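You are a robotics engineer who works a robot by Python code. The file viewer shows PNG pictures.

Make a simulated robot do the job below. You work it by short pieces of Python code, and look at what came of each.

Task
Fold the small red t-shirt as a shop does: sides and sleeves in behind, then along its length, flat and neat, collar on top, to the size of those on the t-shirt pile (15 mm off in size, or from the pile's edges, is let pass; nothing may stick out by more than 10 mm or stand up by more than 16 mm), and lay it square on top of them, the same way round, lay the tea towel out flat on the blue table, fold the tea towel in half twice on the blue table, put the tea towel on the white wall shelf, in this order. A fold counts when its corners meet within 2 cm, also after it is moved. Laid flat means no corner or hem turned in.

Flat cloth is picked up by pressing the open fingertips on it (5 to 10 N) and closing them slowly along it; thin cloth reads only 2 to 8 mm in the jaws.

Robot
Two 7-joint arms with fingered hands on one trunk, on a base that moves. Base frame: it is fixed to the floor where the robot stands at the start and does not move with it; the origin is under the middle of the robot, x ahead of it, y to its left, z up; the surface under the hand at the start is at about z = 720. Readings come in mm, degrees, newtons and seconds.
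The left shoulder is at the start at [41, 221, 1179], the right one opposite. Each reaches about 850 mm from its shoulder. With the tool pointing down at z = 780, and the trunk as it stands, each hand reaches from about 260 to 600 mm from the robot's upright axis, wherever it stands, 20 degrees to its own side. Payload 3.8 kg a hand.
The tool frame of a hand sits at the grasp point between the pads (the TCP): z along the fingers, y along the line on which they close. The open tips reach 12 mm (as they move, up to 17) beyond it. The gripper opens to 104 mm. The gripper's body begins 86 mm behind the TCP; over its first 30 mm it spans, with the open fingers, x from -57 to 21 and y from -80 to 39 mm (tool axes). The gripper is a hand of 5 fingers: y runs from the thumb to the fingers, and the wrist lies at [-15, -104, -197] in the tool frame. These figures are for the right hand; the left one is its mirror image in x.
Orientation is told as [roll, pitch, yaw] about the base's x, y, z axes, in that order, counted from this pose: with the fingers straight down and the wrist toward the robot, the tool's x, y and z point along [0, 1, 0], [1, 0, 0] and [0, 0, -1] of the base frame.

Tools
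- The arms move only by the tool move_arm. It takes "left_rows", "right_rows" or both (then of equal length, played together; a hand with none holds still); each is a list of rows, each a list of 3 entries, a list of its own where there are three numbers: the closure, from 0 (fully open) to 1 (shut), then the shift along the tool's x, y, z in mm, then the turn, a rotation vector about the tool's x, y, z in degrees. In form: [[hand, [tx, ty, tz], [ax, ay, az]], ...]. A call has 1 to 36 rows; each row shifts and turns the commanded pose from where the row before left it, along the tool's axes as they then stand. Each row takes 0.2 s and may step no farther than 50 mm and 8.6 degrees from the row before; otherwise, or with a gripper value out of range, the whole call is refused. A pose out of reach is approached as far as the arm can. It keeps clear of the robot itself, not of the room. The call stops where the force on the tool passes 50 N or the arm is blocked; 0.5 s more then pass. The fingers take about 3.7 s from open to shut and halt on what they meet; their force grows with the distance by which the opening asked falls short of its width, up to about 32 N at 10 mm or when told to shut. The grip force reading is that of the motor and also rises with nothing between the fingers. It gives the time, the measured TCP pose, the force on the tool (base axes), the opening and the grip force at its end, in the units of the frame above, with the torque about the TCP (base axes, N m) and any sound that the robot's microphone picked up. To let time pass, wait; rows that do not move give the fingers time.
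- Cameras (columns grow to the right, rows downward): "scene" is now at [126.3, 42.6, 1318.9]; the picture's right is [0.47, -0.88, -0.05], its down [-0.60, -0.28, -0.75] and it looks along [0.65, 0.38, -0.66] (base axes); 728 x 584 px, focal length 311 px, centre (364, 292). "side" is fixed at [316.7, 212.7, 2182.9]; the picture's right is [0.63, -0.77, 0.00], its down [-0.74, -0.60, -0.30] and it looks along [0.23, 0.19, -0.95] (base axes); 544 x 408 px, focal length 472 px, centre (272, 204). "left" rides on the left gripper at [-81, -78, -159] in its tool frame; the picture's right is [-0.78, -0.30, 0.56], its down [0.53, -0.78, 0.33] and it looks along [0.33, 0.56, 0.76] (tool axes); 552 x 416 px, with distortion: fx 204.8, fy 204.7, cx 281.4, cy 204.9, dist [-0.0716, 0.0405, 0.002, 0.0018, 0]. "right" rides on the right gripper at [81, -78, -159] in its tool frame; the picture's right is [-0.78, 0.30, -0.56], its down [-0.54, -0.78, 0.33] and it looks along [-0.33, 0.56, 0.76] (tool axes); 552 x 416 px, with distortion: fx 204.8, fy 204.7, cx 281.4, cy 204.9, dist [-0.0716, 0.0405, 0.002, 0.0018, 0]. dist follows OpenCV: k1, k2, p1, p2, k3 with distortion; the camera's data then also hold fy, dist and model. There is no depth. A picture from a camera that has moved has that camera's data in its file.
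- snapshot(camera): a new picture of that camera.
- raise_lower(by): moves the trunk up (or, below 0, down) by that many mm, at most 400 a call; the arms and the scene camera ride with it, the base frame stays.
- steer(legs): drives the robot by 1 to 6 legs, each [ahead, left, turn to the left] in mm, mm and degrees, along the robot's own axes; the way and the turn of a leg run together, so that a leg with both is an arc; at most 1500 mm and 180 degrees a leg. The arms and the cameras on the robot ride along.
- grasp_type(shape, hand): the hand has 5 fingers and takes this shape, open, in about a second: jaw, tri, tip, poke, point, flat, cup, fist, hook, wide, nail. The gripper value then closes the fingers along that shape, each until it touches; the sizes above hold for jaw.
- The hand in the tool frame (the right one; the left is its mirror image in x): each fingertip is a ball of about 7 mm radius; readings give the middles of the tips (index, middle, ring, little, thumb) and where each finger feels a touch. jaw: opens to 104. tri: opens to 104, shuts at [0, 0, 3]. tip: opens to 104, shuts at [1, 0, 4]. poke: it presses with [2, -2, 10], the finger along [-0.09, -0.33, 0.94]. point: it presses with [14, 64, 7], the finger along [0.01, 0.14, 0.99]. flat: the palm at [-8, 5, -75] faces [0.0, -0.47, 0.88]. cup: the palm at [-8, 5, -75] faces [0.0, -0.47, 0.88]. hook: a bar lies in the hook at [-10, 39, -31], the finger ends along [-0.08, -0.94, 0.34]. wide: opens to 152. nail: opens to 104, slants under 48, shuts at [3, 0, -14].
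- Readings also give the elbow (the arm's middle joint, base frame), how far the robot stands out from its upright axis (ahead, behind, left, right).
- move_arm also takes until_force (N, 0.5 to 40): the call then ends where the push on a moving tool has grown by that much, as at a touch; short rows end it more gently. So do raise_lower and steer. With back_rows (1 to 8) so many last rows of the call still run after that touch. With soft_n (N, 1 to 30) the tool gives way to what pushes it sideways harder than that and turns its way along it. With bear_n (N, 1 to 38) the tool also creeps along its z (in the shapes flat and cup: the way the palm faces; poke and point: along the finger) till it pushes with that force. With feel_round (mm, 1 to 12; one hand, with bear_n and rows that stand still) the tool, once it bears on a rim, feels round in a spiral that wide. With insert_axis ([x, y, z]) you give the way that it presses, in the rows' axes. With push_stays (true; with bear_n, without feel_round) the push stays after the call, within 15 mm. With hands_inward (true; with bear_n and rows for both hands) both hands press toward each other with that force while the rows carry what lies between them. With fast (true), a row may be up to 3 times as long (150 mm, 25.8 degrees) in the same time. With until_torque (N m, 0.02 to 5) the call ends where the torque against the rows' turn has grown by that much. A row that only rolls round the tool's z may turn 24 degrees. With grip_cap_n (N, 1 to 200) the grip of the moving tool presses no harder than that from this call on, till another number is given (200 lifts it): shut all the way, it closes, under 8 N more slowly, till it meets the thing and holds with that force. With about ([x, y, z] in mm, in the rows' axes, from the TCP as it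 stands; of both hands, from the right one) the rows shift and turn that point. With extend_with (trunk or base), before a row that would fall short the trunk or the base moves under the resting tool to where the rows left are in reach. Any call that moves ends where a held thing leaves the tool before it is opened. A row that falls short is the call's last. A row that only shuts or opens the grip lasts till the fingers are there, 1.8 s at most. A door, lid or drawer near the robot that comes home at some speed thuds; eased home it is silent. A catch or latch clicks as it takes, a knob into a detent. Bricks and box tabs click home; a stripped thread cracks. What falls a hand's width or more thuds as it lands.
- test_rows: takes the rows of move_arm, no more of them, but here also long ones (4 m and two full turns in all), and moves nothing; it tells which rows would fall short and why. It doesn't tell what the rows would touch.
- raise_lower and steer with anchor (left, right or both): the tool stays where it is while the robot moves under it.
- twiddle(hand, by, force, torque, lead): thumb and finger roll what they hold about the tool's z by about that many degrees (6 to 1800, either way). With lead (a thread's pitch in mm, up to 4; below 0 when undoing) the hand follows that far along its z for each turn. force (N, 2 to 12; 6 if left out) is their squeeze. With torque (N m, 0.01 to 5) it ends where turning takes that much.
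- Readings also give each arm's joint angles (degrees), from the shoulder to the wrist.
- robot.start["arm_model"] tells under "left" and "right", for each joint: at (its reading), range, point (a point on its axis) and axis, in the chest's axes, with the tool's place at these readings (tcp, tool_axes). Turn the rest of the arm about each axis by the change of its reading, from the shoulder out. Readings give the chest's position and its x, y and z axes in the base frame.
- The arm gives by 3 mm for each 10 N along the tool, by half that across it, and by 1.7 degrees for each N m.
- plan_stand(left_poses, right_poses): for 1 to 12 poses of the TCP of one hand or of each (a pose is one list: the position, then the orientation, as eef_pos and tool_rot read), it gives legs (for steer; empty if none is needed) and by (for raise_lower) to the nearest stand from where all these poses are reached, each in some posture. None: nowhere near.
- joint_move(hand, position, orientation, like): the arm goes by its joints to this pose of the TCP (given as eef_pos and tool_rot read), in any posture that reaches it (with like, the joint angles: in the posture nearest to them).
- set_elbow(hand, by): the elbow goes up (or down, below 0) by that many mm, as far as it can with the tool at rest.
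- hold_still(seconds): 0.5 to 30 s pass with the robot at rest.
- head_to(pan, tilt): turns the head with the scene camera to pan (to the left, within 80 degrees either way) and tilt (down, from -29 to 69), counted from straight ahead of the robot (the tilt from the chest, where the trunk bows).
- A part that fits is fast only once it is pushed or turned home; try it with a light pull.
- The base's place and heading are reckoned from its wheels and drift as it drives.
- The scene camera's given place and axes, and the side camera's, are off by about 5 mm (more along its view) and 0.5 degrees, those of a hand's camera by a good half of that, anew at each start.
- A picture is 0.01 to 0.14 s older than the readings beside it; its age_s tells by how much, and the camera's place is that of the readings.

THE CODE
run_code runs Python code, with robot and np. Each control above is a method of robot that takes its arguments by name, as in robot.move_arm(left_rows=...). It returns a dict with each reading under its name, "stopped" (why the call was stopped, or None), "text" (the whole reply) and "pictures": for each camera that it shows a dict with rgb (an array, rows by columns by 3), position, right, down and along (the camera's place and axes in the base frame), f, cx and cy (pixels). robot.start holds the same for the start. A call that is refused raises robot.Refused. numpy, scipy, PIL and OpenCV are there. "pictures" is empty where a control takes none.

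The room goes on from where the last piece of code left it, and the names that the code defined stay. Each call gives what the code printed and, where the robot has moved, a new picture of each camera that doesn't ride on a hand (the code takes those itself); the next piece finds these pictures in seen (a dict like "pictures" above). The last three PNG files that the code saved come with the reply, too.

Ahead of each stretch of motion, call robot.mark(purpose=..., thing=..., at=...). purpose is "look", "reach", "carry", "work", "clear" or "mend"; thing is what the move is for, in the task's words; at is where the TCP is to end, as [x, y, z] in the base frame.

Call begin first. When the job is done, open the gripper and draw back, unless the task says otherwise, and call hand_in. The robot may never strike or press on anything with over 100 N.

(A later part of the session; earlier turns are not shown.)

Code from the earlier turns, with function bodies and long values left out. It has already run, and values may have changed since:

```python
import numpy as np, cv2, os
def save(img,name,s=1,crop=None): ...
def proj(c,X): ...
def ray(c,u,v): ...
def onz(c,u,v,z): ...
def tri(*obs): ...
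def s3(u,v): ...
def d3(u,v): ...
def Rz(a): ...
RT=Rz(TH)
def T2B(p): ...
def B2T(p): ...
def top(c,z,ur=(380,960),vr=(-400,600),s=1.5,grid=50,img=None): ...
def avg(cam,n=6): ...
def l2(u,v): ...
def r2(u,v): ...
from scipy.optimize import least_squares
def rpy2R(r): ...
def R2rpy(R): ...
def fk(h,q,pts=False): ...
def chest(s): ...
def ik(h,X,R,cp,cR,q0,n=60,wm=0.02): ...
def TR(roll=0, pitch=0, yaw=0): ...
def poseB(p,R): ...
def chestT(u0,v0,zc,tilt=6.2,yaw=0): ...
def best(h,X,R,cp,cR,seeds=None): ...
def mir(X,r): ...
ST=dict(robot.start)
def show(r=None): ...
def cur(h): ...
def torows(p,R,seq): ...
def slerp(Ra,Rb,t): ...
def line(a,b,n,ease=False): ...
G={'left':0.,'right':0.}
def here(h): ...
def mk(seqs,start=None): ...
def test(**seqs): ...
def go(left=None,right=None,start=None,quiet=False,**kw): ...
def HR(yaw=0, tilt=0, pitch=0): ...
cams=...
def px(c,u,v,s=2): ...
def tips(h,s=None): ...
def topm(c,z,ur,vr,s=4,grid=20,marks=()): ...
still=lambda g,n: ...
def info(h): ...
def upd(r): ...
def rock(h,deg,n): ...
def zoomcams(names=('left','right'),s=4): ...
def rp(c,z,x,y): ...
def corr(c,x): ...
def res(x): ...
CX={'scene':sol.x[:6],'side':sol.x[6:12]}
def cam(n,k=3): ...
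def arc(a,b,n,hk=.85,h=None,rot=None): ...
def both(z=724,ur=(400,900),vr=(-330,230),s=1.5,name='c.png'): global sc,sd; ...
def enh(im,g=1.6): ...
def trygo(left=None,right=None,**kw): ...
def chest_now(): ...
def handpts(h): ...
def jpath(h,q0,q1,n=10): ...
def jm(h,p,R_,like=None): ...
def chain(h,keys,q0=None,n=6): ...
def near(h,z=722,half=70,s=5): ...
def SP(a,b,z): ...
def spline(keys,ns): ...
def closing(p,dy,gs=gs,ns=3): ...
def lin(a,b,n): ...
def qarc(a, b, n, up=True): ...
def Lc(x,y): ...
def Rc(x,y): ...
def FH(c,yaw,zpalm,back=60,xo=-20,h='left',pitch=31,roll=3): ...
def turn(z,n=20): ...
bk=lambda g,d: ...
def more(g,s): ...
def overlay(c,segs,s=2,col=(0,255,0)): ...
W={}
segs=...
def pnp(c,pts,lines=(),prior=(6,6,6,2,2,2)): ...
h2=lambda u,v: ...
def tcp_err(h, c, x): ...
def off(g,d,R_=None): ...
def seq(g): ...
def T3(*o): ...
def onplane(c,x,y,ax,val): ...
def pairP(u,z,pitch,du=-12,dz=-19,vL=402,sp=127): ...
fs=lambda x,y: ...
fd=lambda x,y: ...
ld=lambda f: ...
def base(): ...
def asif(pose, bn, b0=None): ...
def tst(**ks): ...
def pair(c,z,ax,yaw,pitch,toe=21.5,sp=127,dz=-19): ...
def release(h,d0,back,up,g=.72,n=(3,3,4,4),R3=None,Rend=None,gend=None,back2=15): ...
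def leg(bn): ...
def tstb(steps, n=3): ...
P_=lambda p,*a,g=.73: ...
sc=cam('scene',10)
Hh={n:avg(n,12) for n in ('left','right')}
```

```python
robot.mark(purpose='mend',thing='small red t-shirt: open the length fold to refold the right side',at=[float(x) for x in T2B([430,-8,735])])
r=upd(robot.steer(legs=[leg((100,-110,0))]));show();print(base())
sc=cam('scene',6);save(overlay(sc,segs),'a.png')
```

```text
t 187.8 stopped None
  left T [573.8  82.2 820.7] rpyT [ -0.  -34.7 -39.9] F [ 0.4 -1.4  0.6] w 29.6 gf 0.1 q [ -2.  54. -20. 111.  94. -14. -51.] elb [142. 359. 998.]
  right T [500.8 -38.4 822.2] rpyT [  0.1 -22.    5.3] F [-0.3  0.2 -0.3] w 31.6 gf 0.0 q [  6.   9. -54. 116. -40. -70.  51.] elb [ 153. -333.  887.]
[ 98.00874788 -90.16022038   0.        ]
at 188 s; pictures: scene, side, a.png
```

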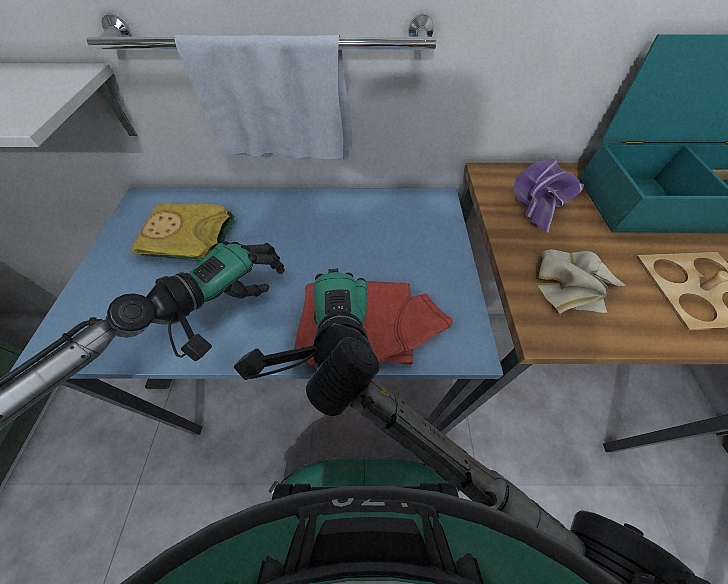

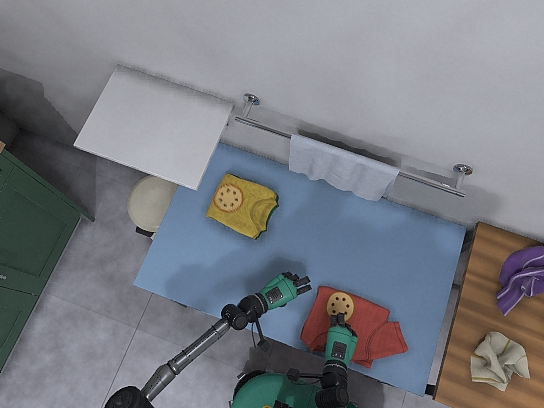

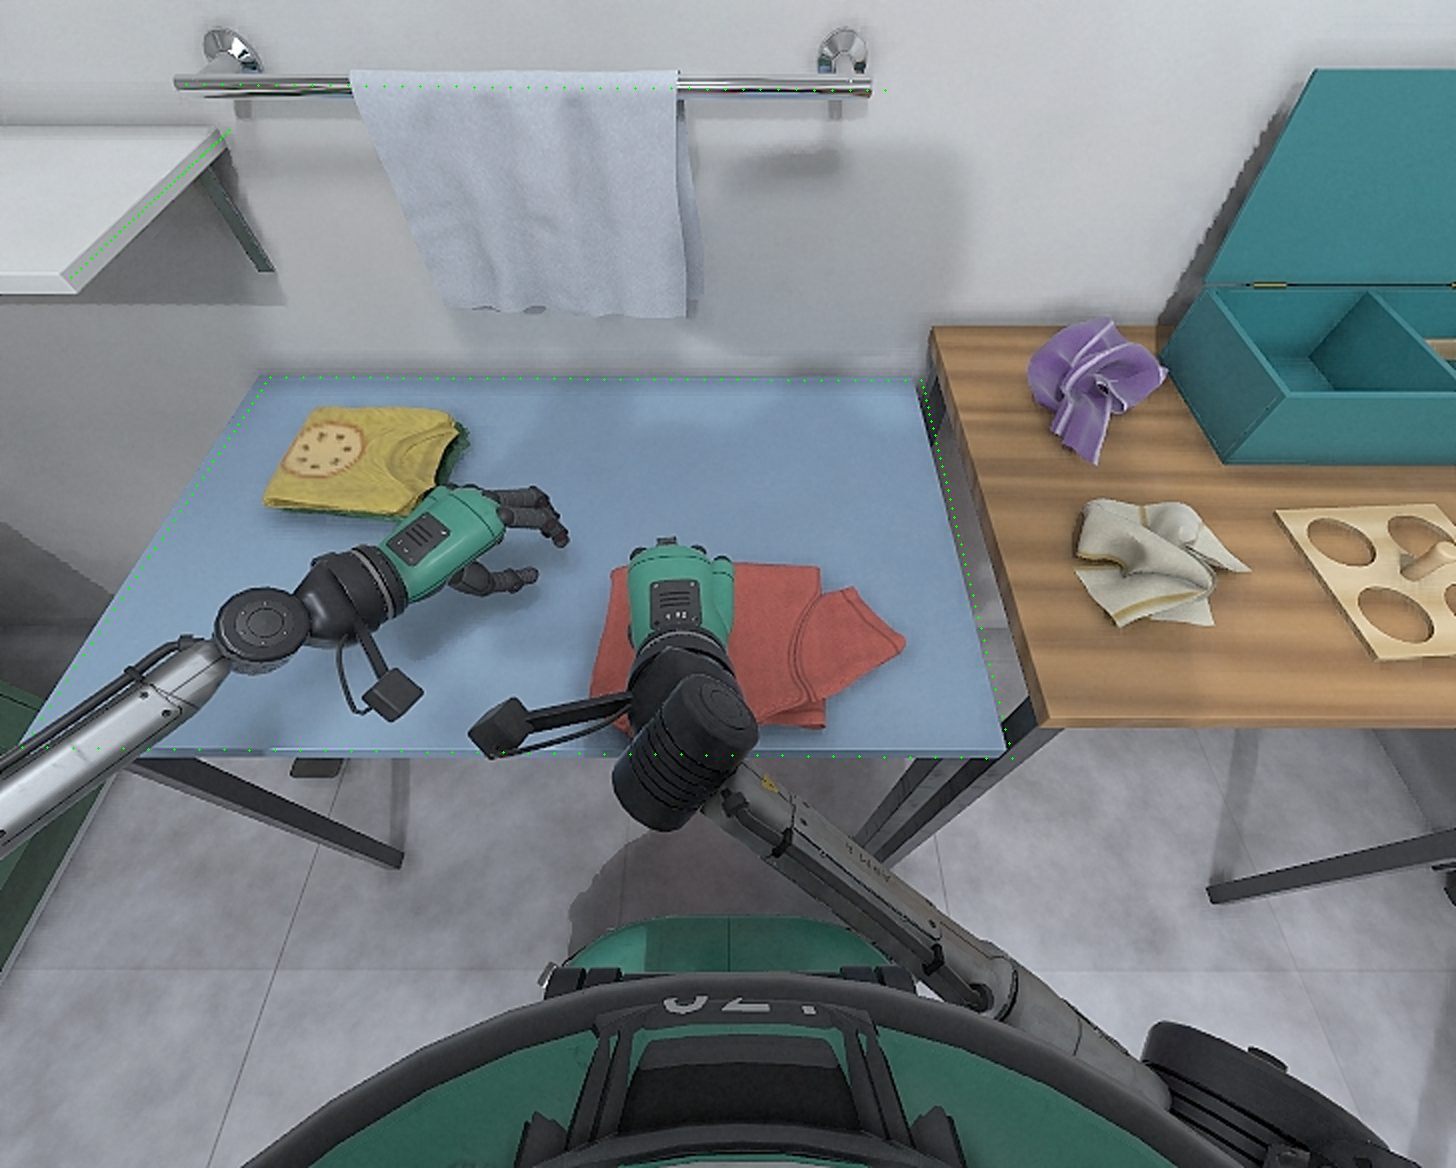

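```python
RAW=dict(ST);DR=np.zeros(3)   # drift: true base frame = Rz(DR[2]) * odometry + DR[:2]
def fixp(p,D=None):
    D=DR if D is None else D;return Rz(np.radians(D[2]))@np.array(p,float)+[D[0],D[1],0]
def fixv(p,D=None):
    D=DR if D is None else D;return Rz(np.radians(D[2]))@np.array(p,float)
def refresh():
    ST.clear();ST.update(RAW)
    for h in ('left','right'):
        ST[h+'_eef_pos']=fixp(RAW[h+'_eef_pos']);ST[h+'_elbow']=fixp(RAW[h+'_elbow']);ST[h+'_tool_rot']=np.array(RAW[h+'_tool_rot'])+[0,0,DR[2]]
    ST['chest position']=fixp(RAW['chest position']);ST['chest axes']=[list(fixv(a)) for a in RAW['chest axes']]
    x,y,hd=RAW['robot x, y, heading'];ST['robot x, y, heading']=list(fixp([x,y,0])[:2])+[hd+DR[2]]
def upd(r):
    for h in ('left','right'):
        if h+'_eef_pos' in r: RAW.pop(h+'_touch',None)
    RAW.update({k:v for k,v in r.items() if k!='pictures'});refresh();return r
def fixc(c,D=None):
    c=dict(c);c['position']=fixp(c['position'],D)
    for k in ('right','down','along'): c[k]=fixv(c[k],D)
    return c
def avgraw(cam,n=6):
    L=[robot.snapshot(camera=cam)['pictures'][cam] for i in range(n)]
    c=dict(L[-1]); c['rgb']=np.mean([l['rgb'] for l in L],0).round().astype(np.uint8); return c
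def avg(cam,n=6):
    c=avgraw(cam,n);return c if cam=='side' else fixc(c)
def unfix(p): return Rz(np.radians(-DR[2]))@(np.array(p,float)-[DR[0],DR[1],0])
def poseB(p,R): return list(unfix(T2B(p)).round(1))+list((R2rpy(RT@R)-[0,0,DR[2]]).round(1))
def mark(purpose,thing,p): robot.mark(purpose=purpose,thing=thing,at=[float(round(x,1)) for x in unfix(T2B(p))])
from scipy.ndimage import map_coordinates
def edgepts(c,A_,B_,inside,n=40,rng=9):
    im=c['rgb'].astype(float);bl=(im[...,2]-im[...,0])/(im.sum(2)+30);out=[]
    for X in np.linspace(A_,B_,n+2)[1:-1]:
        p=proj(c,T2B(X));q_=proj(c,T2B(X+np.array(inside)*5.))
        e=proj(c,T2B(X+(B_-A_)*.01))-p
        if np.isnan(p).any() or not(12<p[0]<im.shape[1]-12 and 12<p[1]<im.shape[0]-12): continue
        e/=np.linalg.norm(e);nn=np.array([-e[1],e[0]]);nn*=np.sign(nn@(q_-p))
        s=np.arange(-rng,rng+.01,.25)
        pr=np.mean([map_coordinates(bl,(p+e*k+s[:,None]*nn).T[::-1],order=1) for k in (-2,-1,0,1,2)],0)
        lo,hi=pr[:8].mean(),pr[-8:].mean()
        if hi<.07 or hi-lo<.04: continue
        i=np.where(pr<(lo+hi)/2)[0][-1];out.append((A_,B_,p+nn*s[i]+nn*.125))
    return out
def drift(apply=True,ref=None):
    global DR
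    raw=corr(avgraw('scene',5) if ref is None else ref,CX['scene']);D=DR.copy() if ref is None else np.zeros(3)
    for it in range(2):
        c=fixc(raw,D)
        obs=edgepts(c,W['FL'],W['FR'],[-1,0,0])+edgepts(c,W['NL'],W['FL'],[0,-1,0])+edgepts(c,W['NR'],W['FR'],[0,1,0])
        def f(x):
            cc=fixc(raw,x);o=[]
            for A_,B_,p in obs:
                X=B2T(onz(cc,*p,720));e=(B_-A_)/np.linalg.norm(B_-A_);o.append(np.cross(e,X-A_)[2])
            return np.array(o)
        s=least_squares(f,D,loss='soft_l1');D=s.x
    print('drift',D.round(2),'n',len(obs),'mad',np.median(abs(s.fun)).round(2))
    if apply and ref is None: DR=D;refresh()
    return D
import json
def loadpic(nm):
    c=json.load(open('pics/'+nm+'.json'));c['rgb']=ld(nm+'.png');return c
for nm in ('419_scene','688_scene','726_scene'): drift(ref=loadpic(nm))
drift();print(base());sc=cam('scene',4);save(overlay(sc,segs),'a.png')
```

```text
drift [ 0.54 -0.7   0.17] n 77 mad 1.52
drift [-4.57 -2.65 -0.  ] n 120 mad 2.67
drift [-3.03  4.49  0.01] n 71 mad 0.61
drift [-5.91 -6.1  -0.43] n 118 mad 2.88
[ 89.73321558 -94.69376098  -0.42929703]
at 188 s; pictures: a.png
```

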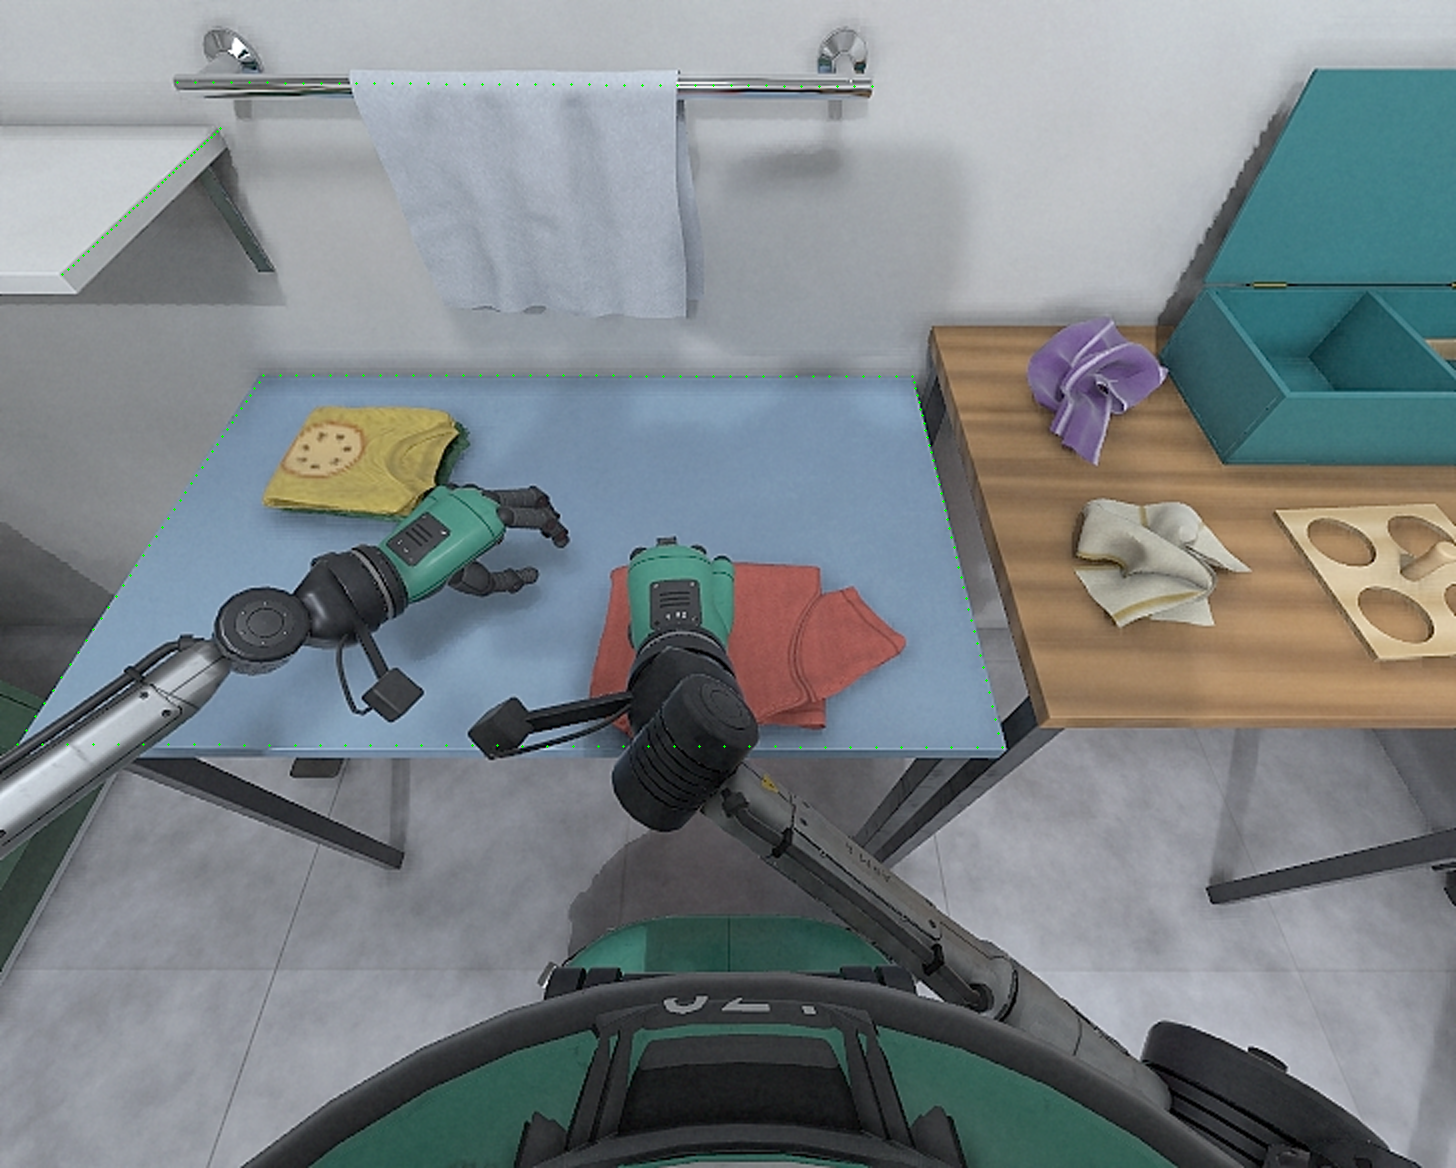

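```python
for h in ('left','right'):
    upd(robot.grasp_type(shape='tip',hand=h));G[h]=0.
sL=spline([here('left'),P_([500,50,815],-62,15,15,g=.4),P_([436,-2,785],-84,34,-1,g=.7),P_([432,-6,762],-86,38,-1.5)],[5,6,3])
sR=spline([here('right'),P_([490,-160,815],42,-14,10,g=.4),P_([500,-224,780],86,-35,-1,g=.7),P_([502,-228,752],92,-38,-1.5)],[6,6,2])
r=trygo(sL,sR)
if r:
    H=cams();save(np.hstack([near('left',735),near('right',724)]),'c.png')
```

```text
t 193.1 stopped None
  left T [431.6  -6.4 761.9] rpyT [ 38.    1.7 -85.8] F [ 0.3 -1.   0.3] w 23.8 gf 0.1 q [ -5.  52. -39. 131.  16. -36. -38.] elb [117. 343. 984.]
  right T [ 502.2 -228.3  752.1] rpyT [-38.1   1.6  92. ] F [-0.2  0.2  0. ] w 28.5 gf 0.0 q [ 32.  64. -68. 118.  42. -21. -45.] elb [ 203. -568. 1045.]
at 193 s; pictures: scene, side, a.png, b.png, c.png
```

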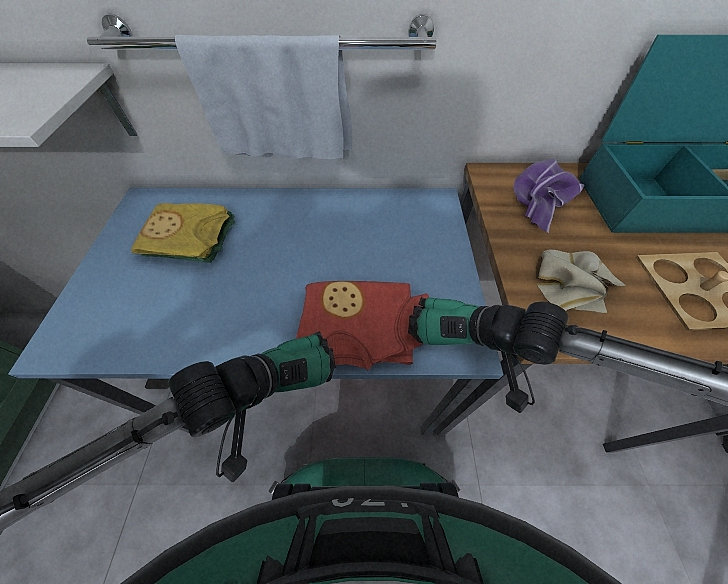

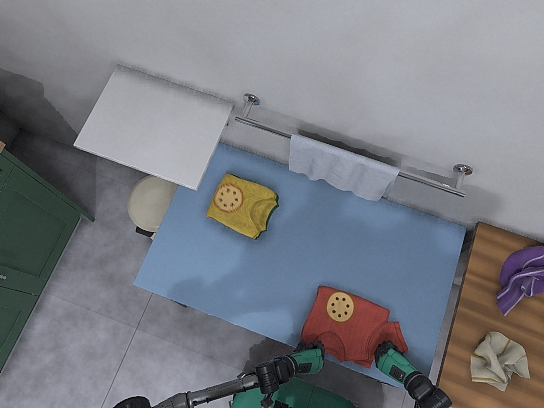

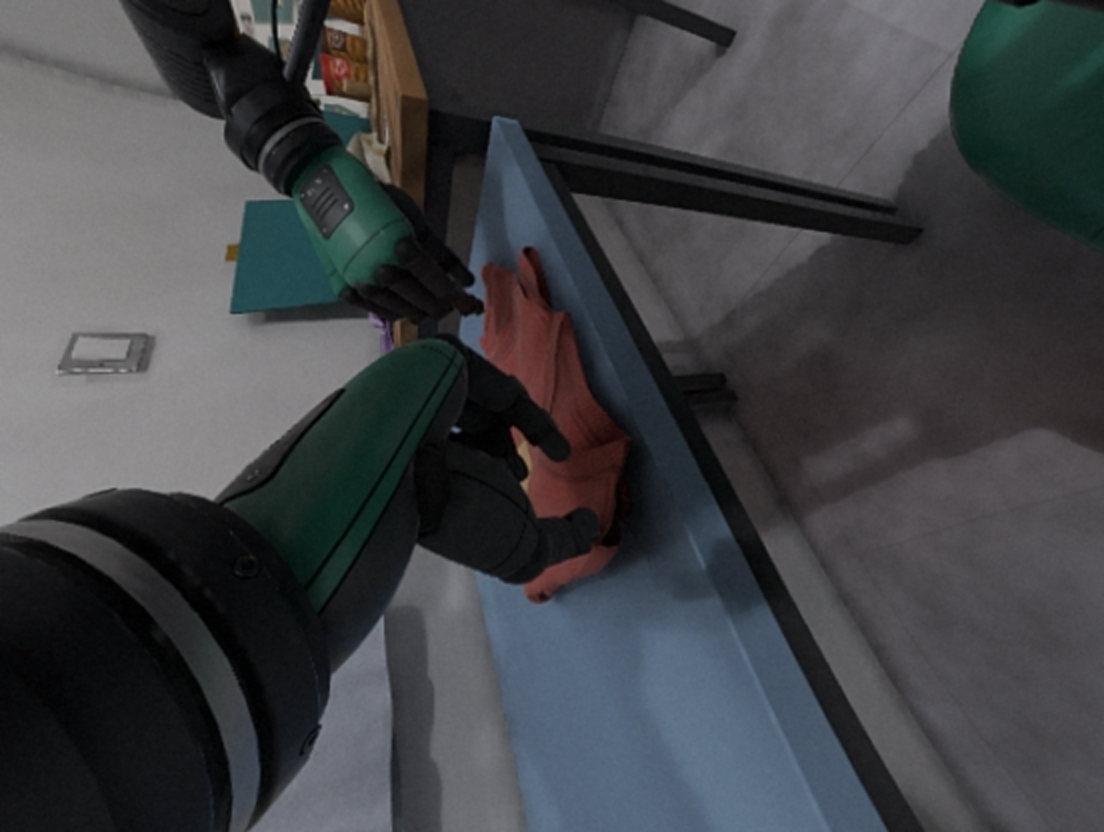

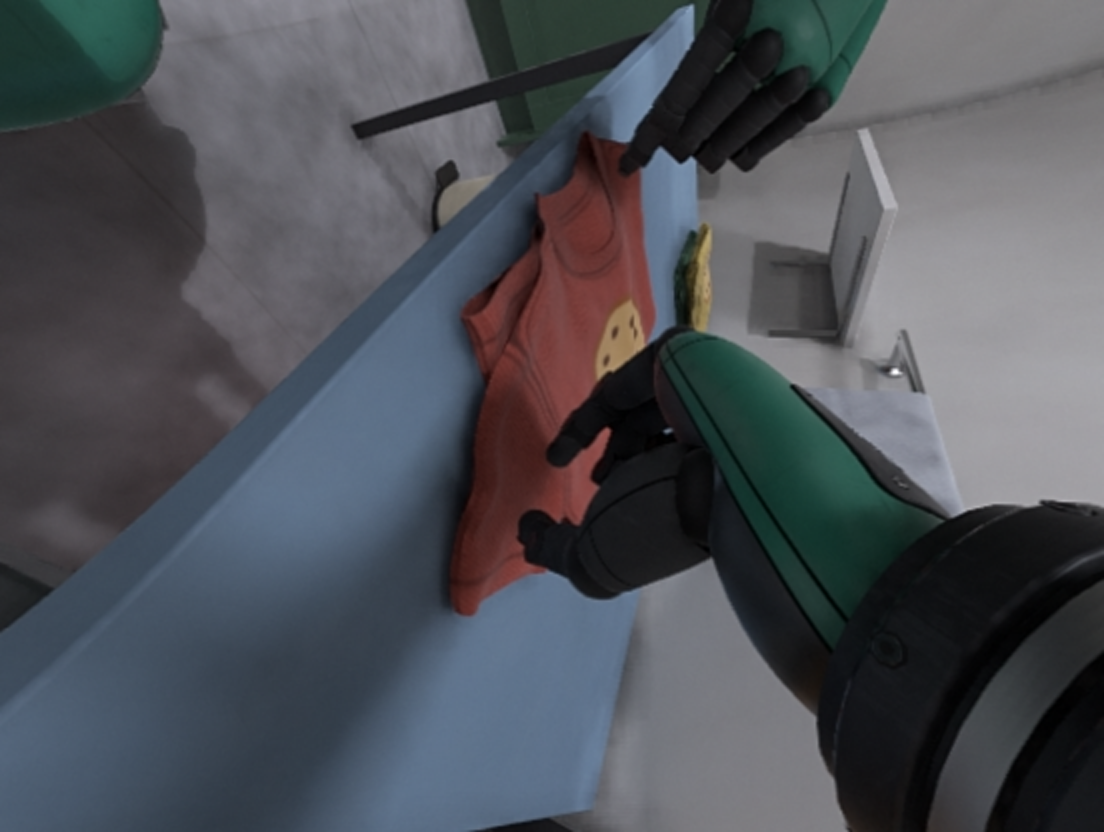

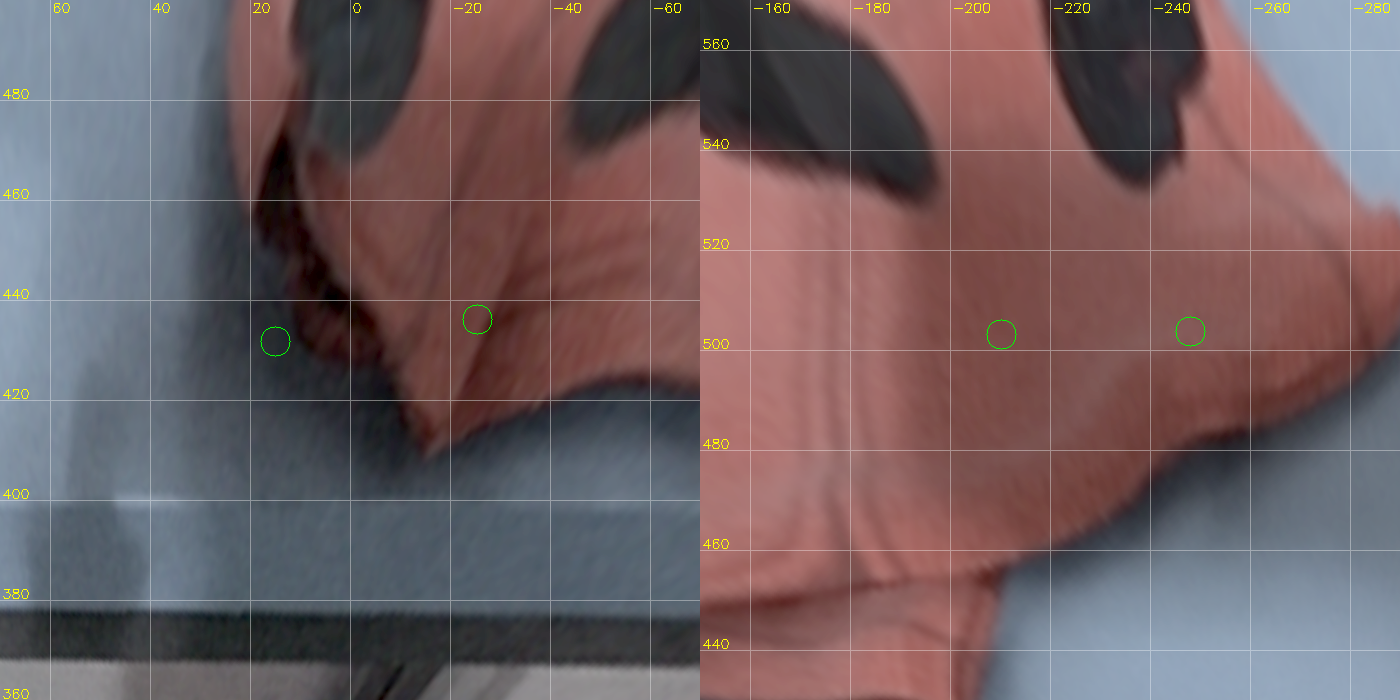

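```python
H={n:avg(n,12) for n in ('left','right')}
im=np.rot90(enh(H['left']['rgb'][170:320,250:340],1.0),-1)
g_=(np.clip(im/ im.max(),0,1)**.6*255).astype(np.uint8)
save(g_,'a.png',9)
im=np.rot90(H['right']['rgb'][50:200,220:330],1);save((np.clip(im/im.max(),0,1)**.7*255).astype(np.uint8),'b.png',9)
sc=cam('scene',8);sd=cam('side',8)
save(np.hstack([enh(top(c,730,(390,540),(-260,50),2.5,20),1.2) for c in (sc,sd)]),'c.png')
for nm,pl,pr in [('neckL',(630,439),(586,132)),('neckR',(569,315),(538,196)),('hemR',(527,247),(462,318)),('cuff',(487,266),(468,614))]:
    print(nm,T3(px(H['left'],*pl),px(H['right'],*pr)))
```

```text
neckL (array([416.8, -21.3, 724.5]), [4.3, 4.3])
neckR (array([ 419.3, -112.1,  726. ]), [4.4, 4.4])
hemR (array([ 431.4, -200.2,  725. ]), [6.3, 6.3])
cuff (array([ 521.6, -291.1,  726.3]), [1.2, 1.2])
at 193 s; pictures: a.png, b.png, c.png
```

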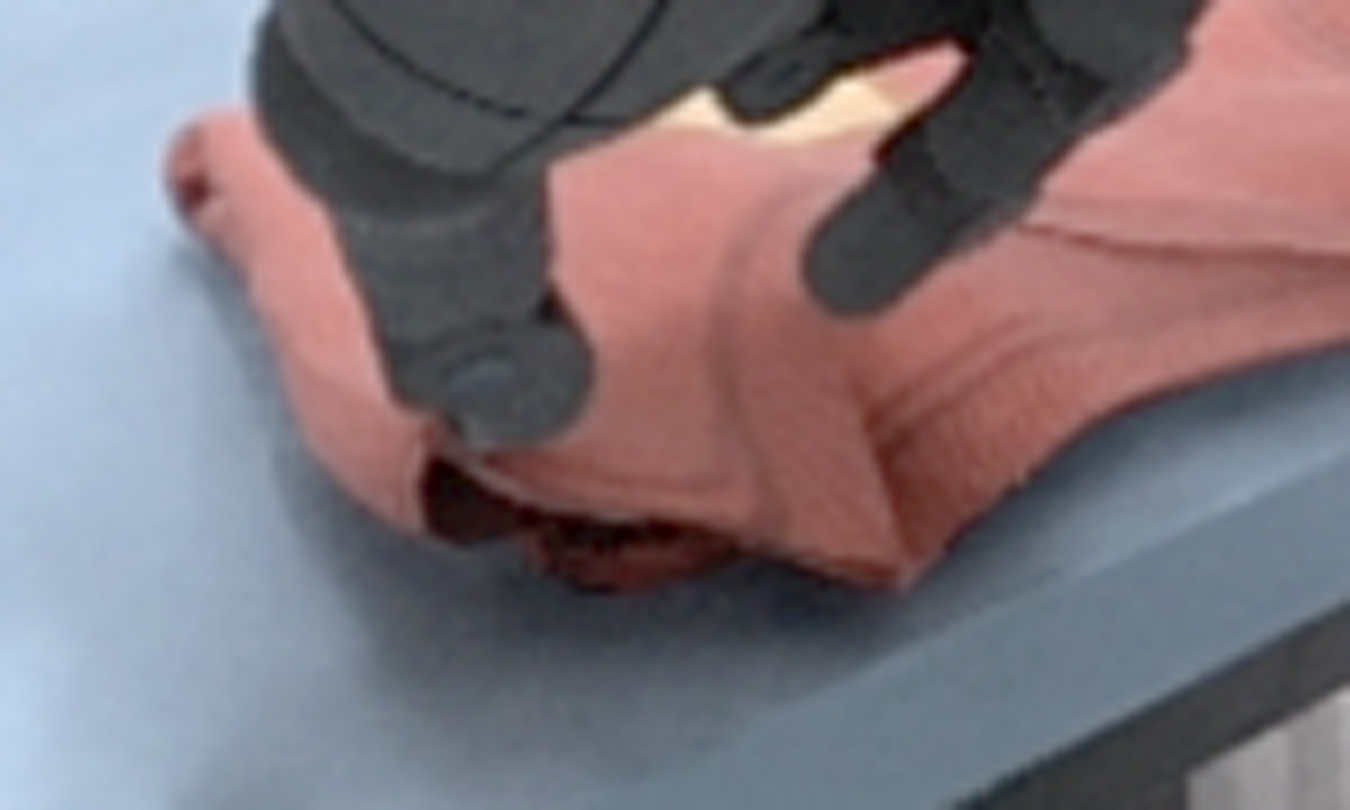

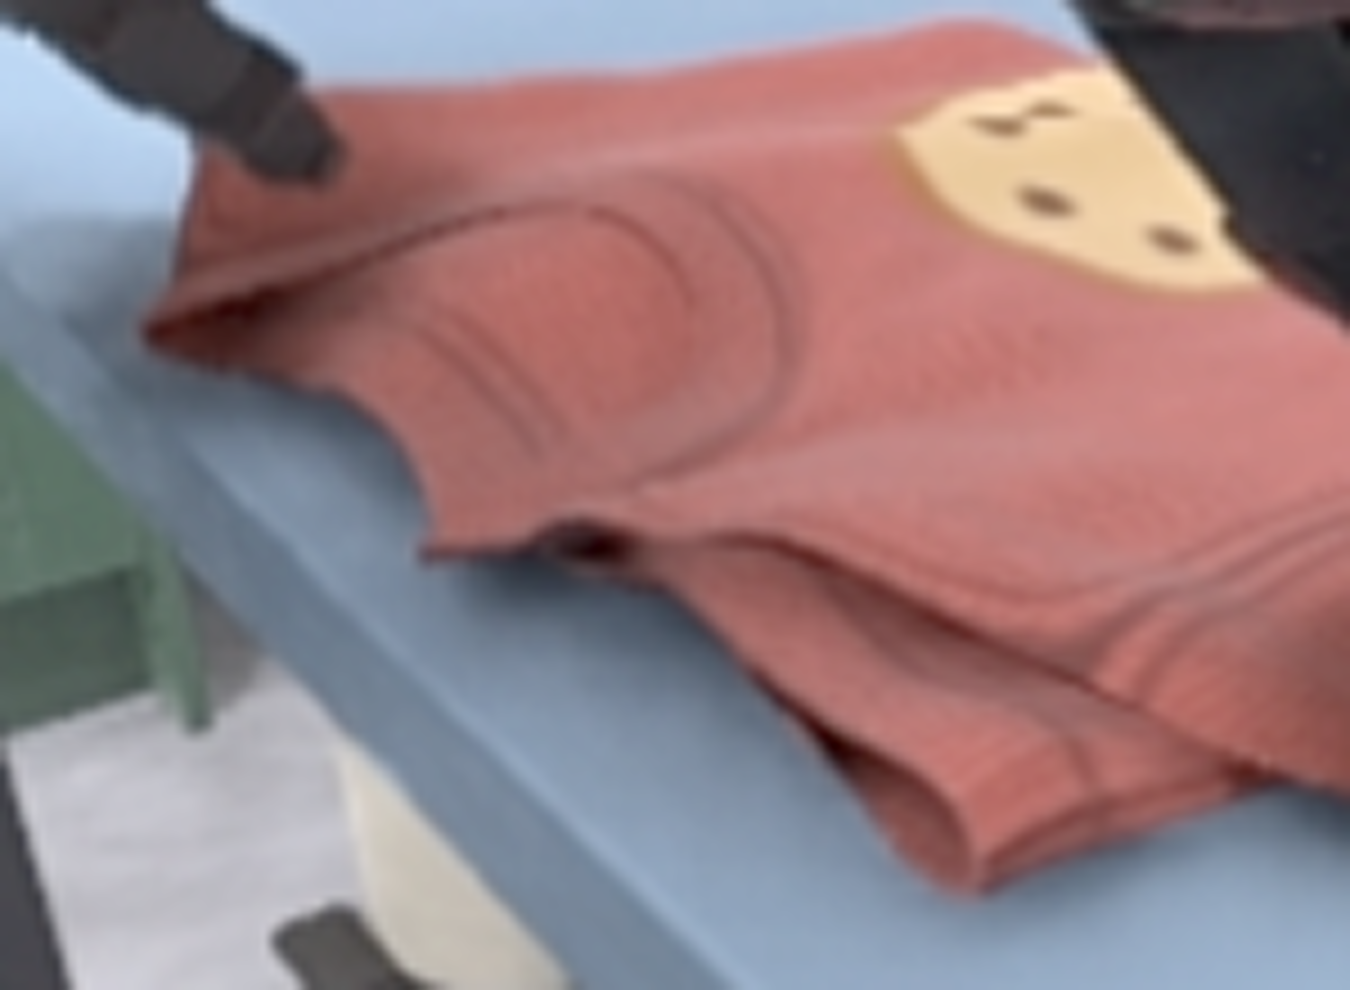

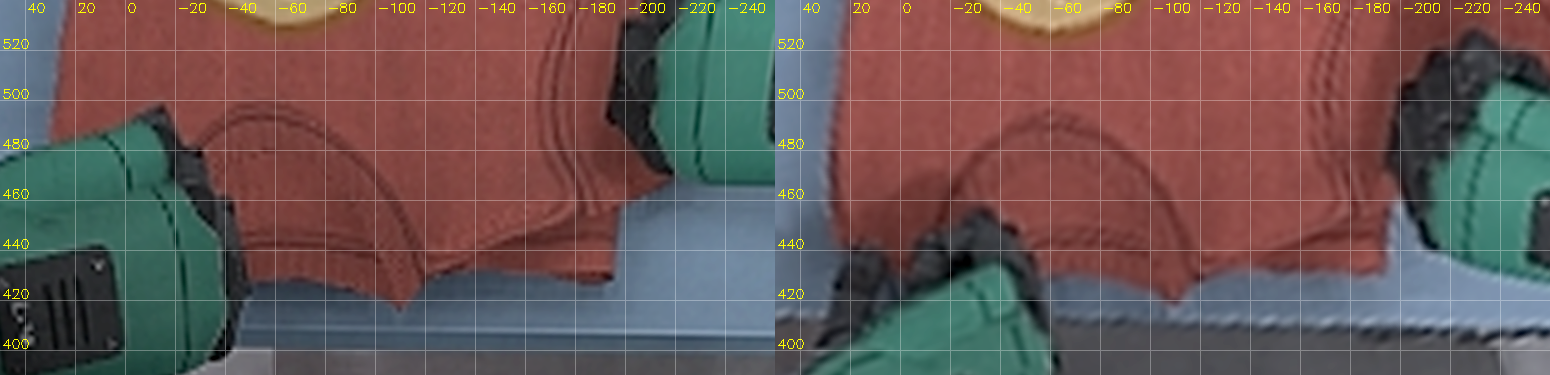

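```python
a=here('left');b=here('right')
pL=(np.array([429.,-12,735]),a[1],.73);pR=(np.array([503.,-236,734]),b[1],.73)
r=go(spline([a,(np.array([428.,-11,748]),a[1],.73),pL],[2,2]),spline([b,(np.array([502.,-235,744]),b[1],.73),pR],[2,2]),quiet=True)
a=here('left');b=here('right')
r=go([a]*5+closing(a,0),[b]*5+closing(b,-2),bear_n=6);info('left');info('right')
H={n:avg(n,8) for n in ('left','right')}
def gam(im,g=.65): return (np.clip(im/float(im.max()),0,1)**g*255).astype(np.uint8)
save(gam(np.rot90(H['left']['rgb'][150:320,240:350],-1)),'a.png',7)
save(gam(np.rot90(H['right']['rgb'][50:320,200:330],1)),'b.png',5)
```

```text
t 198.8 stopped None
  left T [431.6 -11.6 733.8] rpyT [ 38.2   1.4 -85.8] F [-1.1 -0.9  7.4] w 9.4 gf 32.0 q [ -5.  49. -41. 126.  14. -33. -39.] elb [115. 332. 972.]
  right T [ 509.1 -235.8  728.8] rpyT [-38.3   1.2  91.9] F [-1.2  1.1  7.1] w 5.5 gf 31.5 q [ 33.  62. -71. 112.  45. -17. -49.] elb [ 209. -564. 1040.]
  left Ftool [ 3.7  0.6 -6.5] Mtool [ 0.048 -0.075  0.027] tips [[-0.3, 10.1, 3.1], [0.2, -3.5, -0.2]] tipz [730.9 734.2] touch [[-4.3, 11.4, 11.5], None, None, None, None]
  right Ftool [-3.5  1.  -6.3] Mtool [ 0.016  0.029 -0.013] tips [[0.8, 9.3, 3.0], [1.3, -5.9, 0.8]] tipz [725.8 727.5] touch [[3.9, 10.2, 12.2], None, None, None, None]
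at 199 s; pictures: scene, side, a.png, b.png
```

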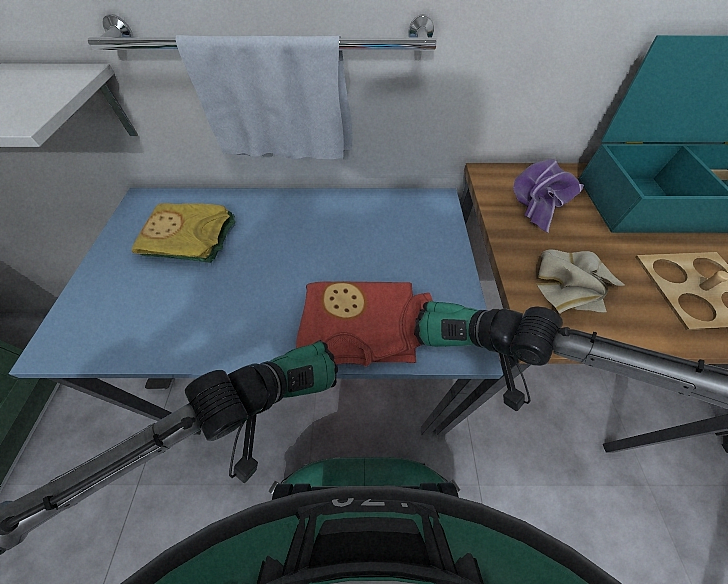

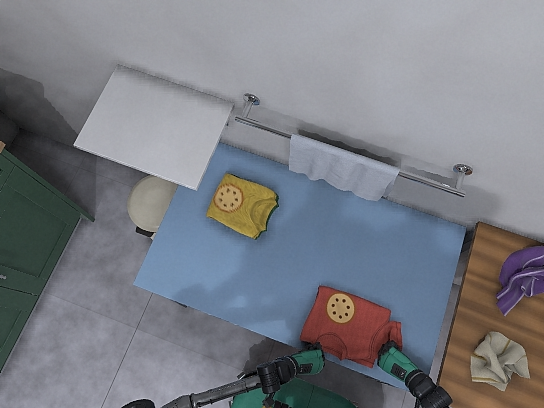

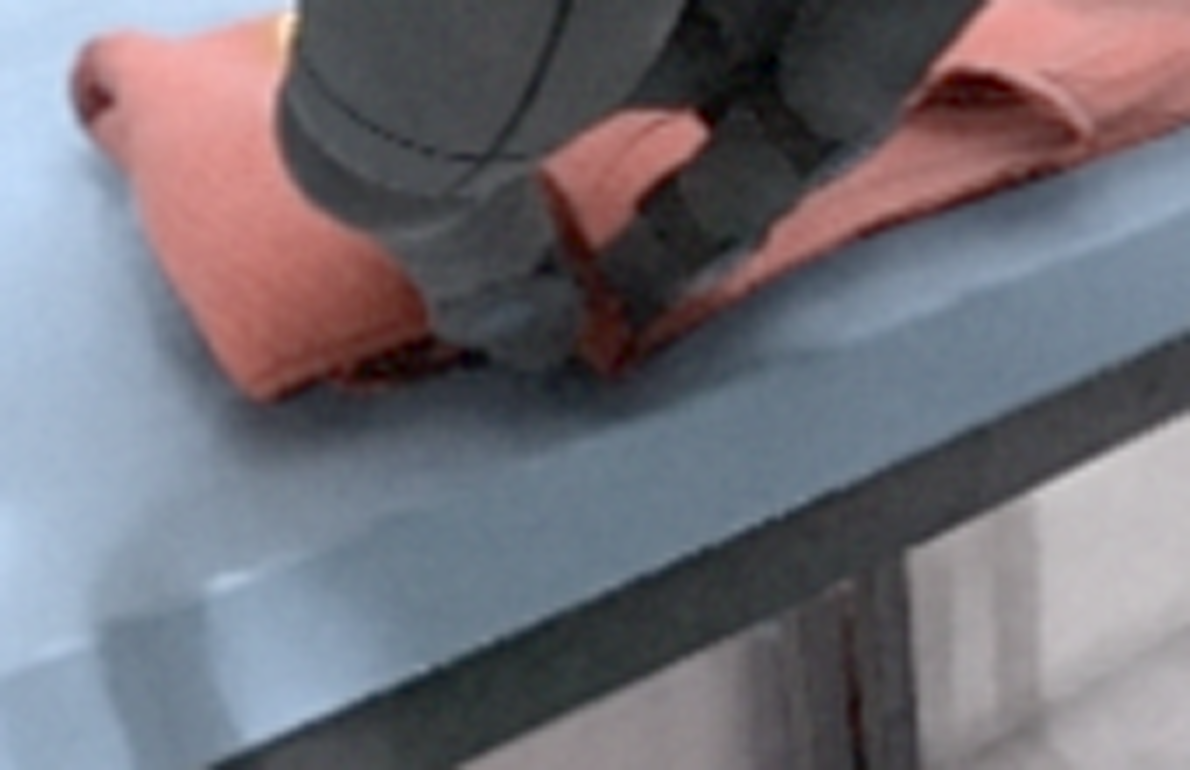

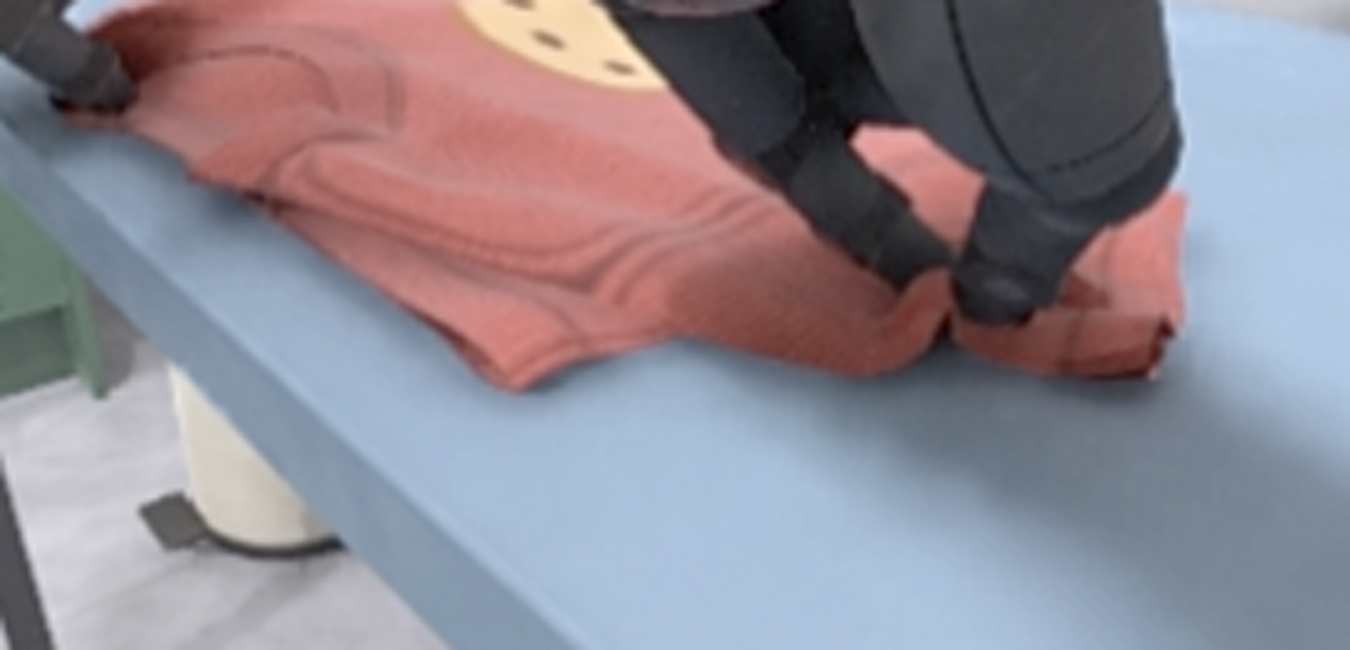

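```python
a=here('left');b=here('right')
sL=spline([a,P_([436,-12,770],-86,37,g=1),P_([462,-12,832],-85,32,g=1)],[3,4])
sR=spline([b,P_([510,-236,748],92,-37,g=1),P_([520,-236,782],92,-31,g=1)],[3,4])
r=trygo(sL,sR)
H={n:avg(n,4) for n in ('left','right')}
save(gam(np.rot90(H['left']['rgb'][90:416,200:460],-1)),'a.png',4)
save(gam(np.rot90(H['right']['rgb'][30:350,150:370],1)),'b.png',4)
```

```text
t 200.7 stopped None
  left T [463.3 -12.4 829.5] rpyT [ 31.7   0.1 -85.1] F [ 0.4 -1.4 -0.2] w 7.4 gf 14.6 q [ 10.  54. -38. 135.  36. -49. -37.] elb [167. 348. 993.]
  right T [ 520.1 -237.6  778.6] rpyT [-30.9   0.4  92.2] F [-0.2  0.7 -0.1] w 5.1 gf 14.7 q [ 46.  65. -74. 116.  67. -26. -57.] elb [ 227. -572. 1070.]
at 201 s; pictures: scene, side, a.png, b.png
```

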